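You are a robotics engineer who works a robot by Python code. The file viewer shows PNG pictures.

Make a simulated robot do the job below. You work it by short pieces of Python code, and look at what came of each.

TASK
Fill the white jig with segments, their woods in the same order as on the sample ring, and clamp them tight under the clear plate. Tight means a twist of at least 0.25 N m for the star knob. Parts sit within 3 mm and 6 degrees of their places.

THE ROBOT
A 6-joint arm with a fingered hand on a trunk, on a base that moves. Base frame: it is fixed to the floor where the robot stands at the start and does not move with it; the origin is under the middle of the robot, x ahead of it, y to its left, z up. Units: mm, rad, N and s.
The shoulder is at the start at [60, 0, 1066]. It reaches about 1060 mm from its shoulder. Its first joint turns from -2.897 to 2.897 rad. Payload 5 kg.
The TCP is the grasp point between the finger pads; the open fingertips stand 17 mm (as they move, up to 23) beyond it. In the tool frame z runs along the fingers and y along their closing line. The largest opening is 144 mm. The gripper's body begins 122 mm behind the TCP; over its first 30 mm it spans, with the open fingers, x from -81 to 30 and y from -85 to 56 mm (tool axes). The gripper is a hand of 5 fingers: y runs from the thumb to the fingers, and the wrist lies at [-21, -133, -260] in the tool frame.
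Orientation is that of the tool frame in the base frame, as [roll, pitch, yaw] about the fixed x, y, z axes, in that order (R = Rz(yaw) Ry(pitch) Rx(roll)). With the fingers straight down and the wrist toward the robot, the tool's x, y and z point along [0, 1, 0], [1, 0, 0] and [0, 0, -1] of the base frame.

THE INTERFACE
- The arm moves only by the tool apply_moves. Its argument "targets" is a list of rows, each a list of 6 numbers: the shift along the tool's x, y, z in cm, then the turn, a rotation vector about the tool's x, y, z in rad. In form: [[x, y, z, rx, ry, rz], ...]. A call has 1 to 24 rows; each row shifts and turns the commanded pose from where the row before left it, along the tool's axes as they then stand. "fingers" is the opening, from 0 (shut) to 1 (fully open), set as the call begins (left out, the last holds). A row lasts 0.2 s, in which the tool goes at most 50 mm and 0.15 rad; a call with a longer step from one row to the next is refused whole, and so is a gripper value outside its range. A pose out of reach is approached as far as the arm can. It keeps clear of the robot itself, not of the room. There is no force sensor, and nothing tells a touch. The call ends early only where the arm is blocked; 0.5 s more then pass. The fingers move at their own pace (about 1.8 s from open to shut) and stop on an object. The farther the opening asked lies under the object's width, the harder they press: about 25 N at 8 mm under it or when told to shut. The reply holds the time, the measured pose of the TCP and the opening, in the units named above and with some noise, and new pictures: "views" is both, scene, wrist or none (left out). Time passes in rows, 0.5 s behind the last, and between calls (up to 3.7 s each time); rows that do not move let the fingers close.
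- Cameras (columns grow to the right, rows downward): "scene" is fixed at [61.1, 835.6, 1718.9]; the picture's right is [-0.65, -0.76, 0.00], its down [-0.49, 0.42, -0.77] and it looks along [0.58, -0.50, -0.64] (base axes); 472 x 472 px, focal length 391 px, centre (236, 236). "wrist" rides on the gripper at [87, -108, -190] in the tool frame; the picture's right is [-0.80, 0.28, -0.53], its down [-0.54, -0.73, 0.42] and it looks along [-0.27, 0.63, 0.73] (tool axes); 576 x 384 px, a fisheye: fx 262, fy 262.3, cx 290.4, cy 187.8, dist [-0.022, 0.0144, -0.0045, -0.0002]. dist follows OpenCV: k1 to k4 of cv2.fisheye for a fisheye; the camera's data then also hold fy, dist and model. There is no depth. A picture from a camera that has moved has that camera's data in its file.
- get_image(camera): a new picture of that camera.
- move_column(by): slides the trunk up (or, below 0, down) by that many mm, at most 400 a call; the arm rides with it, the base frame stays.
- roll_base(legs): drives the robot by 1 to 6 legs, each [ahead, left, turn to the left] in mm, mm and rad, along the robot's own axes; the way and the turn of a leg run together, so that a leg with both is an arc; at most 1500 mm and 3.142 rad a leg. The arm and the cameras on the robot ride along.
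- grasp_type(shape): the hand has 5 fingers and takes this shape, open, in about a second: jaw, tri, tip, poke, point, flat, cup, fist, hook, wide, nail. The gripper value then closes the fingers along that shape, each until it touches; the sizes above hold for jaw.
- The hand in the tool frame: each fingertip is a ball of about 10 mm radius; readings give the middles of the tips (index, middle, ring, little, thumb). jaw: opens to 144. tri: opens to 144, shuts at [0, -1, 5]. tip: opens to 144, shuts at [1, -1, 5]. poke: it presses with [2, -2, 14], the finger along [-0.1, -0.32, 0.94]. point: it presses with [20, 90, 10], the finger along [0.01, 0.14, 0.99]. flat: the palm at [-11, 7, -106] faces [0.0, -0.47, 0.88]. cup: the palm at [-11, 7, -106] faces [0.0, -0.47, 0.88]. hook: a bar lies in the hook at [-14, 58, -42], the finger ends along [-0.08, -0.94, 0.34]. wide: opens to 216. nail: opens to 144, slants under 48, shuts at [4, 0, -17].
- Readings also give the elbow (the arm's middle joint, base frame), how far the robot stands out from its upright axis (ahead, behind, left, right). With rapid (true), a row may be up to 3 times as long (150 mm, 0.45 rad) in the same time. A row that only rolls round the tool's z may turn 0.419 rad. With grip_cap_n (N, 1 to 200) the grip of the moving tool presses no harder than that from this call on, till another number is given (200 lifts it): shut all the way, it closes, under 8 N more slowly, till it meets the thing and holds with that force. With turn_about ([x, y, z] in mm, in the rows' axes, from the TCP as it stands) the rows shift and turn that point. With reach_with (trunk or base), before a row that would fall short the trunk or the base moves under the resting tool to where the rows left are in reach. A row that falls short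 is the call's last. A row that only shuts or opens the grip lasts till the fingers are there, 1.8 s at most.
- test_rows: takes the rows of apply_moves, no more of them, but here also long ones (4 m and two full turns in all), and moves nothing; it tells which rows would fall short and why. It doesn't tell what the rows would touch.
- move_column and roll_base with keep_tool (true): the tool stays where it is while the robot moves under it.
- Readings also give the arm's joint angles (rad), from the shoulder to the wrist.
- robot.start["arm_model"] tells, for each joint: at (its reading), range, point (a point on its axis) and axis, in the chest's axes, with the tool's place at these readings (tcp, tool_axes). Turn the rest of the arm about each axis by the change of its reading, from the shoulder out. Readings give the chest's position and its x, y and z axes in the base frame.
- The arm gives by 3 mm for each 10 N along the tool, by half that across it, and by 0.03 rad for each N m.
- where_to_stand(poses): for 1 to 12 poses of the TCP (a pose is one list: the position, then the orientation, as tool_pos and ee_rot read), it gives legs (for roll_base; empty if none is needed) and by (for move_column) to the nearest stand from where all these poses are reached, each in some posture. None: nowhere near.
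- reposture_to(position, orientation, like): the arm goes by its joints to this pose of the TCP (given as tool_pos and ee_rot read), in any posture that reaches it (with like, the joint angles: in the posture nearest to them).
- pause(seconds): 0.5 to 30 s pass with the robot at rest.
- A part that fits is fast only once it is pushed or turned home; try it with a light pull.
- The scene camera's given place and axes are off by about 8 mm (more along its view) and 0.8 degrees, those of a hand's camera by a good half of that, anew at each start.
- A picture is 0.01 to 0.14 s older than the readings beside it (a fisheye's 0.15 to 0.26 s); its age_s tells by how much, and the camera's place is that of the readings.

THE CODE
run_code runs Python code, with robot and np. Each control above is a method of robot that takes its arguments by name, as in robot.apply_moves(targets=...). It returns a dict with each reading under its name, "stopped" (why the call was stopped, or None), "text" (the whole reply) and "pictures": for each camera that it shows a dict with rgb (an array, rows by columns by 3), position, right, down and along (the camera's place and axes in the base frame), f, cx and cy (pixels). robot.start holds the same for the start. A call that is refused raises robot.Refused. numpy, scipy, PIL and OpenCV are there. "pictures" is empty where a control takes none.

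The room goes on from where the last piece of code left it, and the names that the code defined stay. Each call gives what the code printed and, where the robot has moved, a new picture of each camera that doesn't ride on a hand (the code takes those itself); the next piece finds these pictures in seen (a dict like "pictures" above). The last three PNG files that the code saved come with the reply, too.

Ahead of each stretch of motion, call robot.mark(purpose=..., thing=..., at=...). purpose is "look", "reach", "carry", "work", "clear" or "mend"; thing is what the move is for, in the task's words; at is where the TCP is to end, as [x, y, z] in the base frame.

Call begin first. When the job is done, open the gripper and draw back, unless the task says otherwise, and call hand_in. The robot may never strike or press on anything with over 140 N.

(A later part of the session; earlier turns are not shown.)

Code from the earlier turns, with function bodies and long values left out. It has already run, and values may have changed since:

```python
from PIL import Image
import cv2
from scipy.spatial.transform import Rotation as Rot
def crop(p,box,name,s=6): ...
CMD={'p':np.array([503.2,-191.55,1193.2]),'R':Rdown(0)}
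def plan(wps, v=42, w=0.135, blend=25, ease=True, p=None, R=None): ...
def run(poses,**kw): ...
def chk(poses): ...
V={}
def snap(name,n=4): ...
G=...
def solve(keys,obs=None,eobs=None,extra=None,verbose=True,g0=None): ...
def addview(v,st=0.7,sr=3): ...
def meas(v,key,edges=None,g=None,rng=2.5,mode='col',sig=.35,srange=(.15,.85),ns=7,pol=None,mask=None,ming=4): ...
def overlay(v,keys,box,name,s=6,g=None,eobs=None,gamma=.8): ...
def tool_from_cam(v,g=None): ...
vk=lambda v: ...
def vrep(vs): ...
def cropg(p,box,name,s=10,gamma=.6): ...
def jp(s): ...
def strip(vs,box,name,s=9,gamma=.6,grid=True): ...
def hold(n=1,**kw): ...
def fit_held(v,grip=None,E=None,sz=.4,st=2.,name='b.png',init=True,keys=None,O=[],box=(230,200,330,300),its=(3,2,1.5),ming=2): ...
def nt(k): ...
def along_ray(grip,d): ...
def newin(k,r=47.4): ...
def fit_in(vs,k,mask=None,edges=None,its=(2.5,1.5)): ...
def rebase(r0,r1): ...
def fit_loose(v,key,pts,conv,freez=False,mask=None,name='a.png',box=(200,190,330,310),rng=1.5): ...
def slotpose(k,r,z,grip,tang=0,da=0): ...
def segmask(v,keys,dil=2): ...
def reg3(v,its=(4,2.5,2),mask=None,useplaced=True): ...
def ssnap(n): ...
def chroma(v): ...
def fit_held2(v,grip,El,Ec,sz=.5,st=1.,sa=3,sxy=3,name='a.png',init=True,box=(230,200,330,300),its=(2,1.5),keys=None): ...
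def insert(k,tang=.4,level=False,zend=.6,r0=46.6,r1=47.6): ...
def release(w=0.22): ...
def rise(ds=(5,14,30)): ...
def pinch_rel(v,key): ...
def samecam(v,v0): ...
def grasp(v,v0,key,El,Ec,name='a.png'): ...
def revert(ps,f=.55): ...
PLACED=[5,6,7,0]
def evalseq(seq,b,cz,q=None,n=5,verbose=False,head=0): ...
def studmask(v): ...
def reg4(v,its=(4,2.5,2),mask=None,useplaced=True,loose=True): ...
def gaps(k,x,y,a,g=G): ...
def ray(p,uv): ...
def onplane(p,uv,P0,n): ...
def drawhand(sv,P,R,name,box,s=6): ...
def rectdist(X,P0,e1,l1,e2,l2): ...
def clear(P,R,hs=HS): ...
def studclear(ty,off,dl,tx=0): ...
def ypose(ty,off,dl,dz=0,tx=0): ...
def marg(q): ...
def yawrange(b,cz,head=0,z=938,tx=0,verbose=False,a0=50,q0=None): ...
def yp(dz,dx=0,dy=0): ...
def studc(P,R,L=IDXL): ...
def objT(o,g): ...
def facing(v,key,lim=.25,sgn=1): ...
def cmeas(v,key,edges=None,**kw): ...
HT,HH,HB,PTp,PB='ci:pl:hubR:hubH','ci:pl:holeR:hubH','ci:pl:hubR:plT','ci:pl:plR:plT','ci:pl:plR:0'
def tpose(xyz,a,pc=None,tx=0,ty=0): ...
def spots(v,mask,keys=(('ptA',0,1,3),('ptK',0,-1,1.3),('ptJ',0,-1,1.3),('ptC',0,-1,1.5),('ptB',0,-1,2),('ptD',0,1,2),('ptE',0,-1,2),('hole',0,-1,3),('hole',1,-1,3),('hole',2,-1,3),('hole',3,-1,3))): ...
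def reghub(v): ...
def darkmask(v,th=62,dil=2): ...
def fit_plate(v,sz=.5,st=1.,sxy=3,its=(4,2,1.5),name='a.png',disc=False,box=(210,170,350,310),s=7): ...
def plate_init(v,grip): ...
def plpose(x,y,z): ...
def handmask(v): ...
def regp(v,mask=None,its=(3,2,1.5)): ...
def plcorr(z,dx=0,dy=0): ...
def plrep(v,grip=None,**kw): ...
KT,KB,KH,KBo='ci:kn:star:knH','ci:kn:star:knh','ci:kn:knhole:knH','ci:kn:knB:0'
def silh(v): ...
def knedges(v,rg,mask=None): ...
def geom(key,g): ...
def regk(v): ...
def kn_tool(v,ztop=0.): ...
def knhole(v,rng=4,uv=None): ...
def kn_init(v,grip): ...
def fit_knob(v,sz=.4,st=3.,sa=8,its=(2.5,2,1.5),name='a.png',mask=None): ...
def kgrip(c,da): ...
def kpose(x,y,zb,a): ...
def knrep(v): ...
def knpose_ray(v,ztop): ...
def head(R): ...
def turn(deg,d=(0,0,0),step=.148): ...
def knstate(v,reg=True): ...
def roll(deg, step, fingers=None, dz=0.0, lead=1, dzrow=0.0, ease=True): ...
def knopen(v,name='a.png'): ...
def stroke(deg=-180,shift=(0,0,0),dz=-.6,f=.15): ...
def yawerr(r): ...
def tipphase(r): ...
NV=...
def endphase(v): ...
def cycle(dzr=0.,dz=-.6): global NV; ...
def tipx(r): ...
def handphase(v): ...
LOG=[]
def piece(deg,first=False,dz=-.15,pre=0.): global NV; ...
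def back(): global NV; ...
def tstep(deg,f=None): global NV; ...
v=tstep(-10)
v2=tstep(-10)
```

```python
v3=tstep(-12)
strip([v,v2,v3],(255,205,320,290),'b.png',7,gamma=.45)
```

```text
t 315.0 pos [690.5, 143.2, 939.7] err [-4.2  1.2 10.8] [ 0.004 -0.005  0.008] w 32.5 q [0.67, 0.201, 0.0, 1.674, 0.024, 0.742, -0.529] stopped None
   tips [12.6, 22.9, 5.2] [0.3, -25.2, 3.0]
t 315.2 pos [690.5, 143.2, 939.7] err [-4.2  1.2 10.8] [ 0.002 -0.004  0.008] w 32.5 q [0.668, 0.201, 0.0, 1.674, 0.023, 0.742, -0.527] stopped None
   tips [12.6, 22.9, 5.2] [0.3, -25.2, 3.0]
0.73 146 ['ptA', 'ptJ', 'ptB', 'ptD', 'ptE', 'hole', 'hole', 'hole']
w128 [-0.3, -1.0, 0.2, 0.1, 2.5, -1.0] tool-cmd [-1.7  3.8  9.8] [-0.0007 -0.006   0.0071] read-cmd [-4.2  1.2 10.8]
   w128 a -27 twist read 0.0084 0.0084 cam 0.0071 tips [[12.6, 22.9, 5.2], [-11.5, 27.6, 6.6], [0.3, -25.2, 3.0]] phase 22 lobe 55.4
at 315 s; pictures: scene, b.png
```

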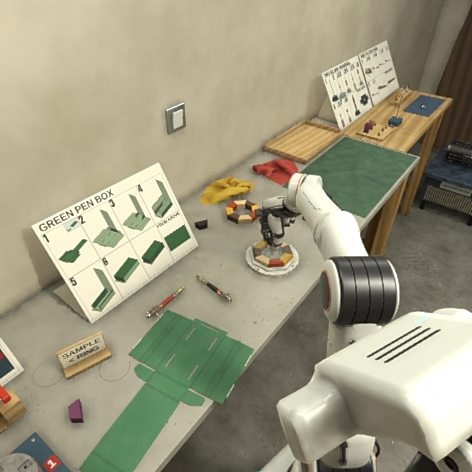

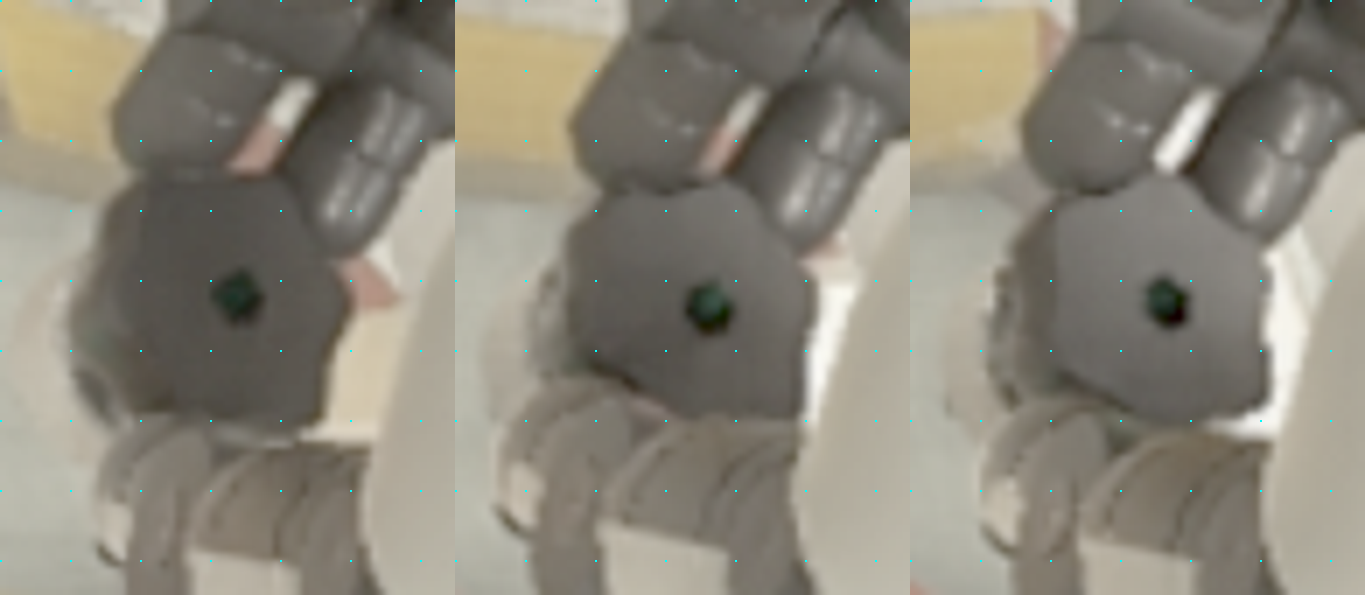

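```python
robot.mark(purpose='clear',thing='star knob',at=[690,143,1010])
p0=CMD['p'].copy();R0=CMD['R'].copy()
r=run([(p0,R0),(p0+[0,0,10],R0),(p0+[0,0,32],R0),(p0+[0,0,55],R0),(p0+[0,0,66],R0)],fingers=.55);r=hold();snap('w129',8);print('free twist',yawerr(r))
cropg(V['w129'],(150,150,350,350),'a.png',5,gamma=.85)
```

```text
t 318.5 pos [688.7, 141.0, 1003.1] err [-6.  -1.   8.2] [-0.001  0.001  0.   ] w 79.7 q [0.67, 0.178, 0.0, 1.541, -0.079, 0.923, -0.52] stopped None
   tips [13.0, 49.7, 6.1] [-0.2, -50.9, 5.3]
t 318.7 pos [688.7, 141.0, 1003.4] err [-6.  -1.   8.5] [-0.001  0.001  0.   ] w 79.7 q [0.67, 0.178, 0.0, 1.541, -0.077, 0.923, -0.52] stopped None
   tips [13.0, 49.7, 6.1] [-0.2, -50.9, 5.3]
free twist 0.0004422748669432192
at 319 s; pictures: scene, a.png
```

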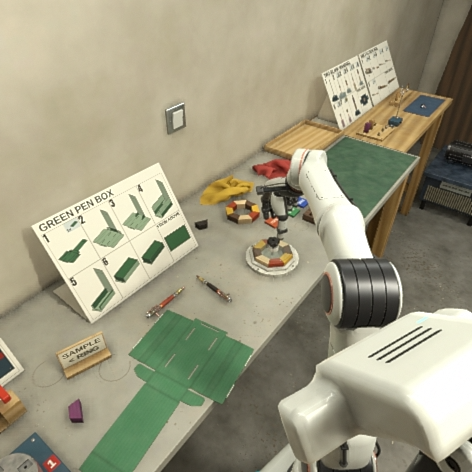

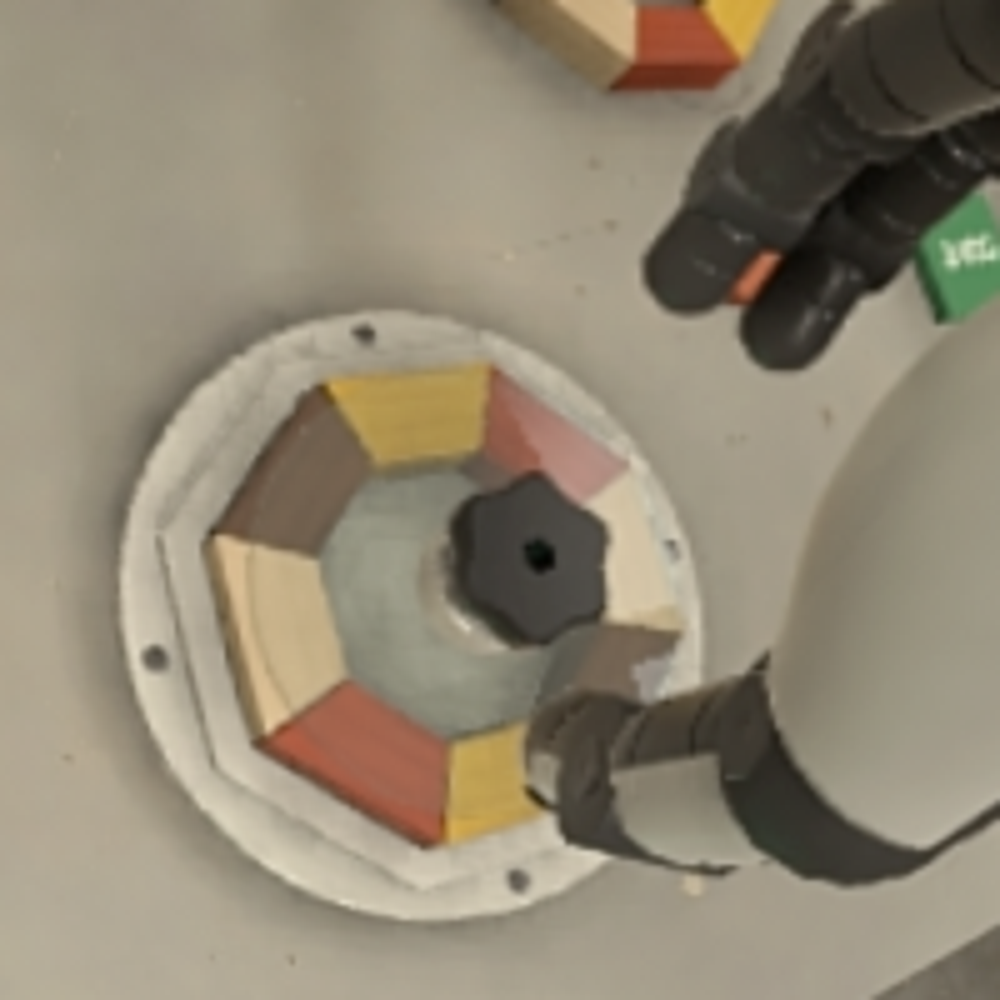

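```python
MF=np.zeros((384,576),np.uint8)
cv2.fillPoly(MF,[np.array([(276,205),(285,175),(320,145),(576,100),(576,384),(330,335),(262,322),(252,300),(258,286),(300,283),(300,230),(295,222)],np.int32)],1);cv2.circle(MF,(255,262),20,1,-1);MF=MF>0
v='w129';addview(v,2,6)
for rg in (3,2,1.5):
    e=meas(v,'ro',pol=-1,mask=MF|segmask(v,['in%d'%k for k in PLACED],1),rng=rg,ming=3)+sum([meas(v,'in%d'%k,mask=MF,rng=min(rg,2),sig=1.2,ns=5) for k in PLACED],[]);O=spots(v,MF);solve(vk(v),O,e,verbose=False)
vrep([v]);print([o[1] for o in O])
for k in range(8): fit_in([v],k,mask=MF,its=(2,1.2))
G['ktop']=939.;knstate(v,False)
G.update(knx=G['jx'],kny=G['jy'],knz=G['ktop']-G['knH'],knrx=0.,knry=0.,kna=55.)
for rg in(2,1.5): solve(['kna'],[],knedges(v,rg),verbose=rg<2)
overlay(v,['ro',KT,PTp]+['in%d'%k for k in PLACED],(165,200,305,340),'a.png',7,gamma=.85)
ssnap('s129')
A=V['s0']['rgb'];B=V['s129']['rgb']
o=Image.new('RGB',(1416,708));o.paste(Image.fromarray(A).resize((708,708),Image.BICUBIC),(0,0));o.paste(Image.fromarray(B).resize((708,708),Image.BICUBIC),(708,0));o.save('b.png')
d=np.abs(cv2.GaussianBlur(A.astype(np.float32),(0,0),.8)/A.mean()-cv2.GaussianBlur(B.astype(np.float32),(0,0),.8)/B.mean()).max(2)
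Image.fromarray(np.clip(d*400,0,255).astype(np.uint8)).resize((944,944)).save('c.png')
```

```text
w129 [-1.6, -0.8, -0.1, -0.4, 4.2, -0.8] tool-cmd [-3.5  1.2  9. ] [-0.0061 -0.     -0.0031] read-cmd [-6.  -1.   8.5]
['ptJ', 'ptB', 'ptD', 'ptE', 'hole', 'hole', 'hole']
rms 0.46 n 28 slot 0 radial 0.8 tang -0.3 yaw -0.8 above floor 0.0
rms 1.21 n 24 slot 1 radial 1.1 tang -0.2 yaw -1.3 above floor 0.0
rms 0.27 n 28 slot 2 radial 1.5 tang -1.0 yaw -0.2 above floor 0.0
rms 1.14 n 28 slot 3 radial 0.8 tang -1.2 yaw 0.1 above floor 0.0
rms 0.50 n 16 slot 4 radial 0.9 tang -1.2 yaw 1.4 above floor 0.0
rms 0.40 n 12 slot 5 radial 0.8 tang 0.0 yaw 1.3 above floor 0.0
rms 0.38 n 17 slot 6 radial 0.3 tang -1.0 yaw 2.9 above floor 0.0
rms 0.46 n 19 slot 7 radial -0.1 tang -0.3 yaw -0.8 above floor 0.0
a -27.2 knob top z 938.1 (gap to hub -0.8) miss 0.6 | stud axis in tool [-1.7  3.1 65.8]
rms 0.87 n 27 kna=52.6(1.4)
at 319 s; pictures: a.png, b.png, c.png
```

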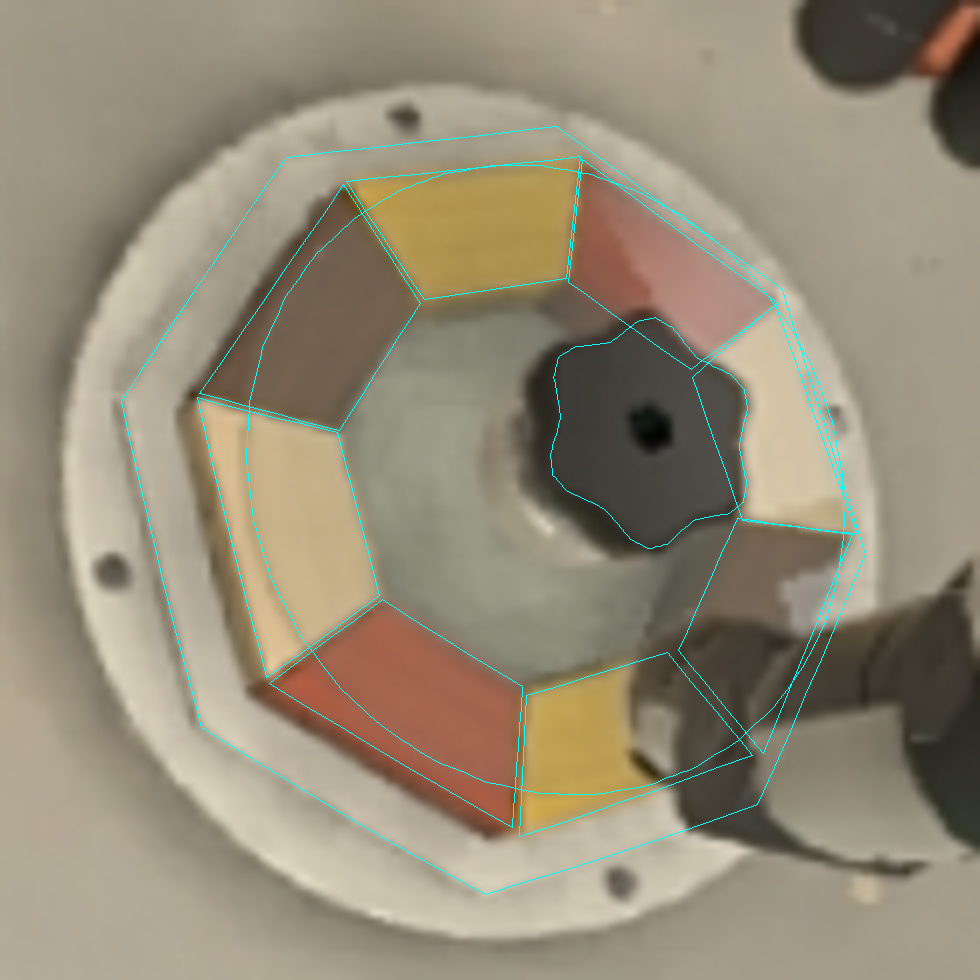

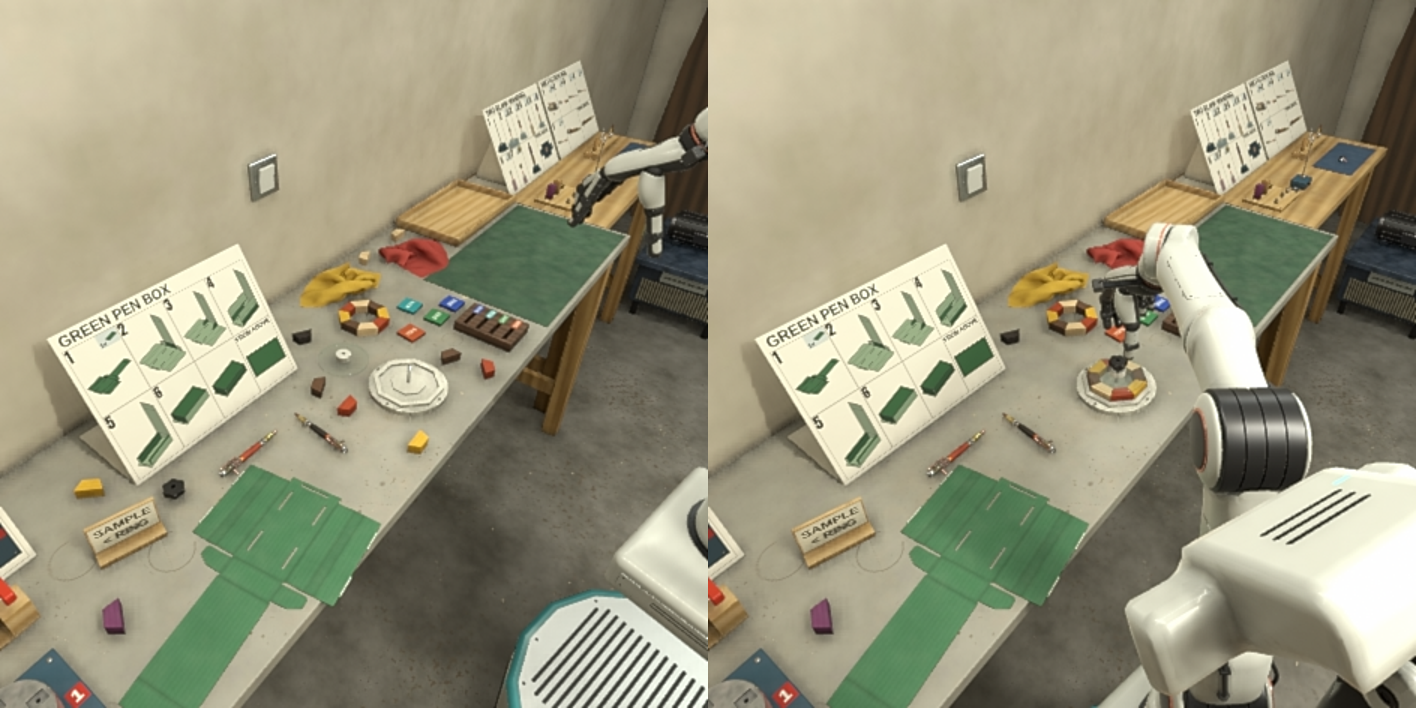

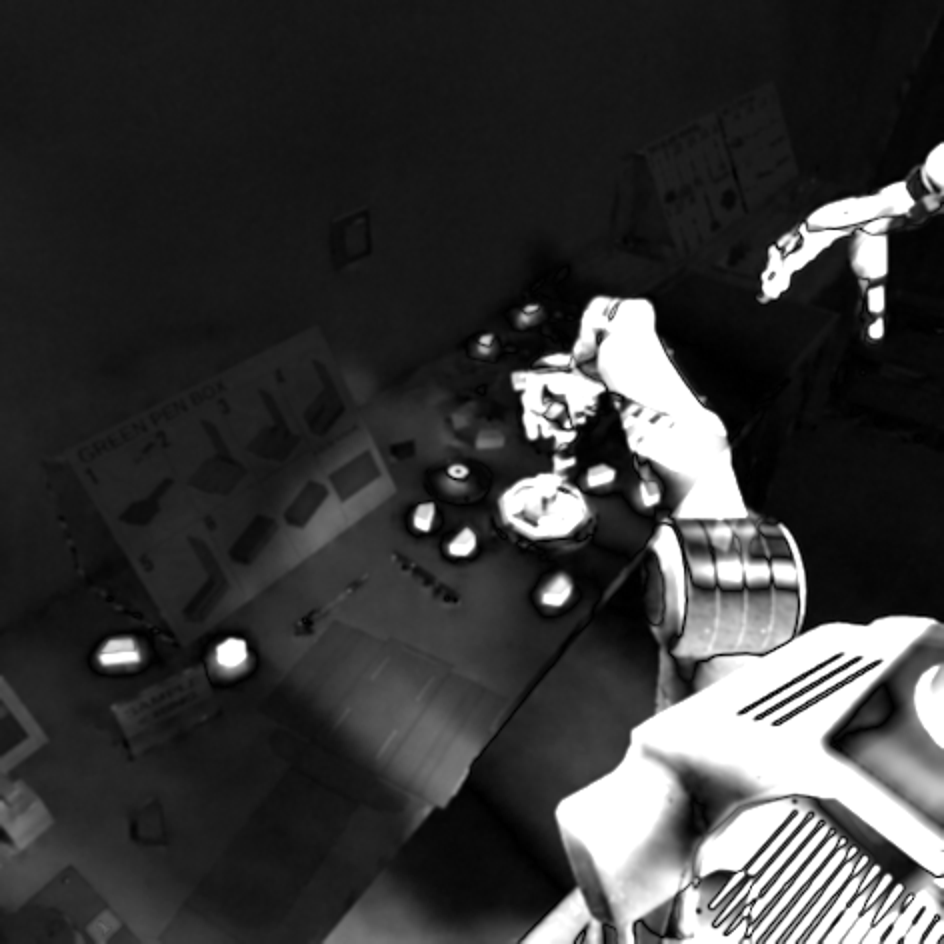

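```python
robot.mark(purpose='clear',thing='star knob',at=[610,200,1060])
ps=plan([(CMD['p']+[-80,58,55],CMD['R'])],v=36);chk(ps)
r=run(ps,fingers=1.0);ssnap('s130');crop(V['s130'],(215,190,325,290),'a.png',8)
```

```text
rows 4 max dq 0.09 max err 0.0 min|q5| 0.91 end q [ 0.67 -0.09  0.    1.74 -0.11  1.01 -0.53]
t 320.0 pos [608.8, 202.0, 1060.3] err [-5.9  2.  10.4] [-0.006 -0.003  0.   ] w 136.6 q [0.677, -0.112, 0.0, 1.737, -0.119, 1.03, -0.541] stopped None
   tips [11.9, 80.8, 4.1] [0.5, -82.5, 3.2]
at 324 s; pictures: scene, a.png
```

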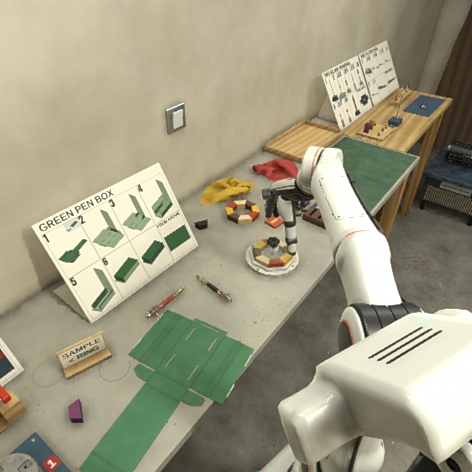

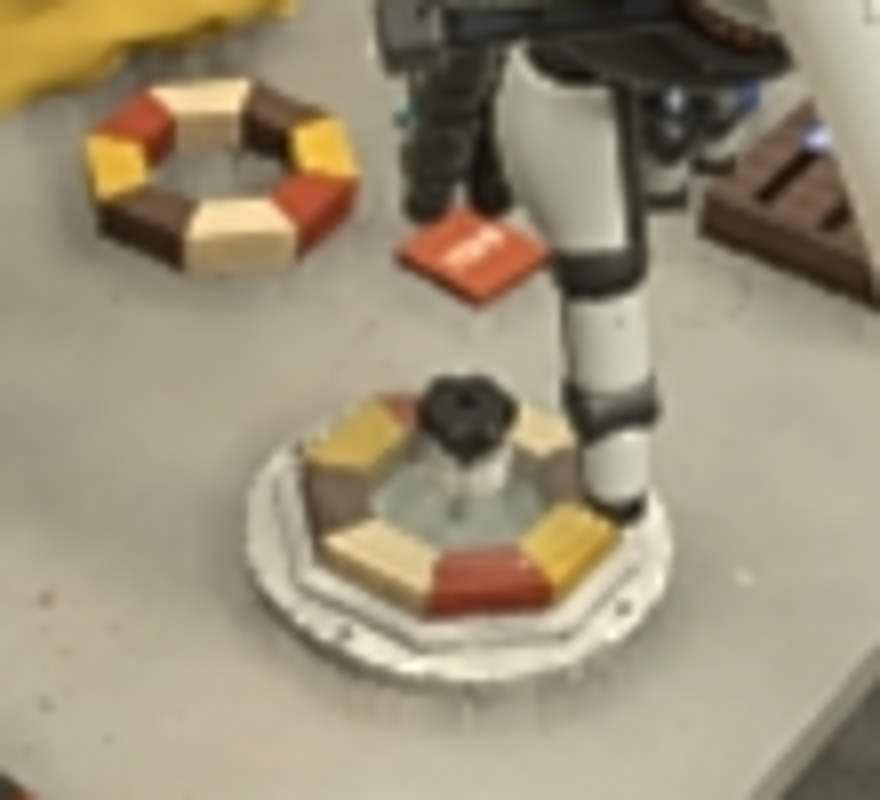

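Request:
hand_in()

```text
Handed in.
```

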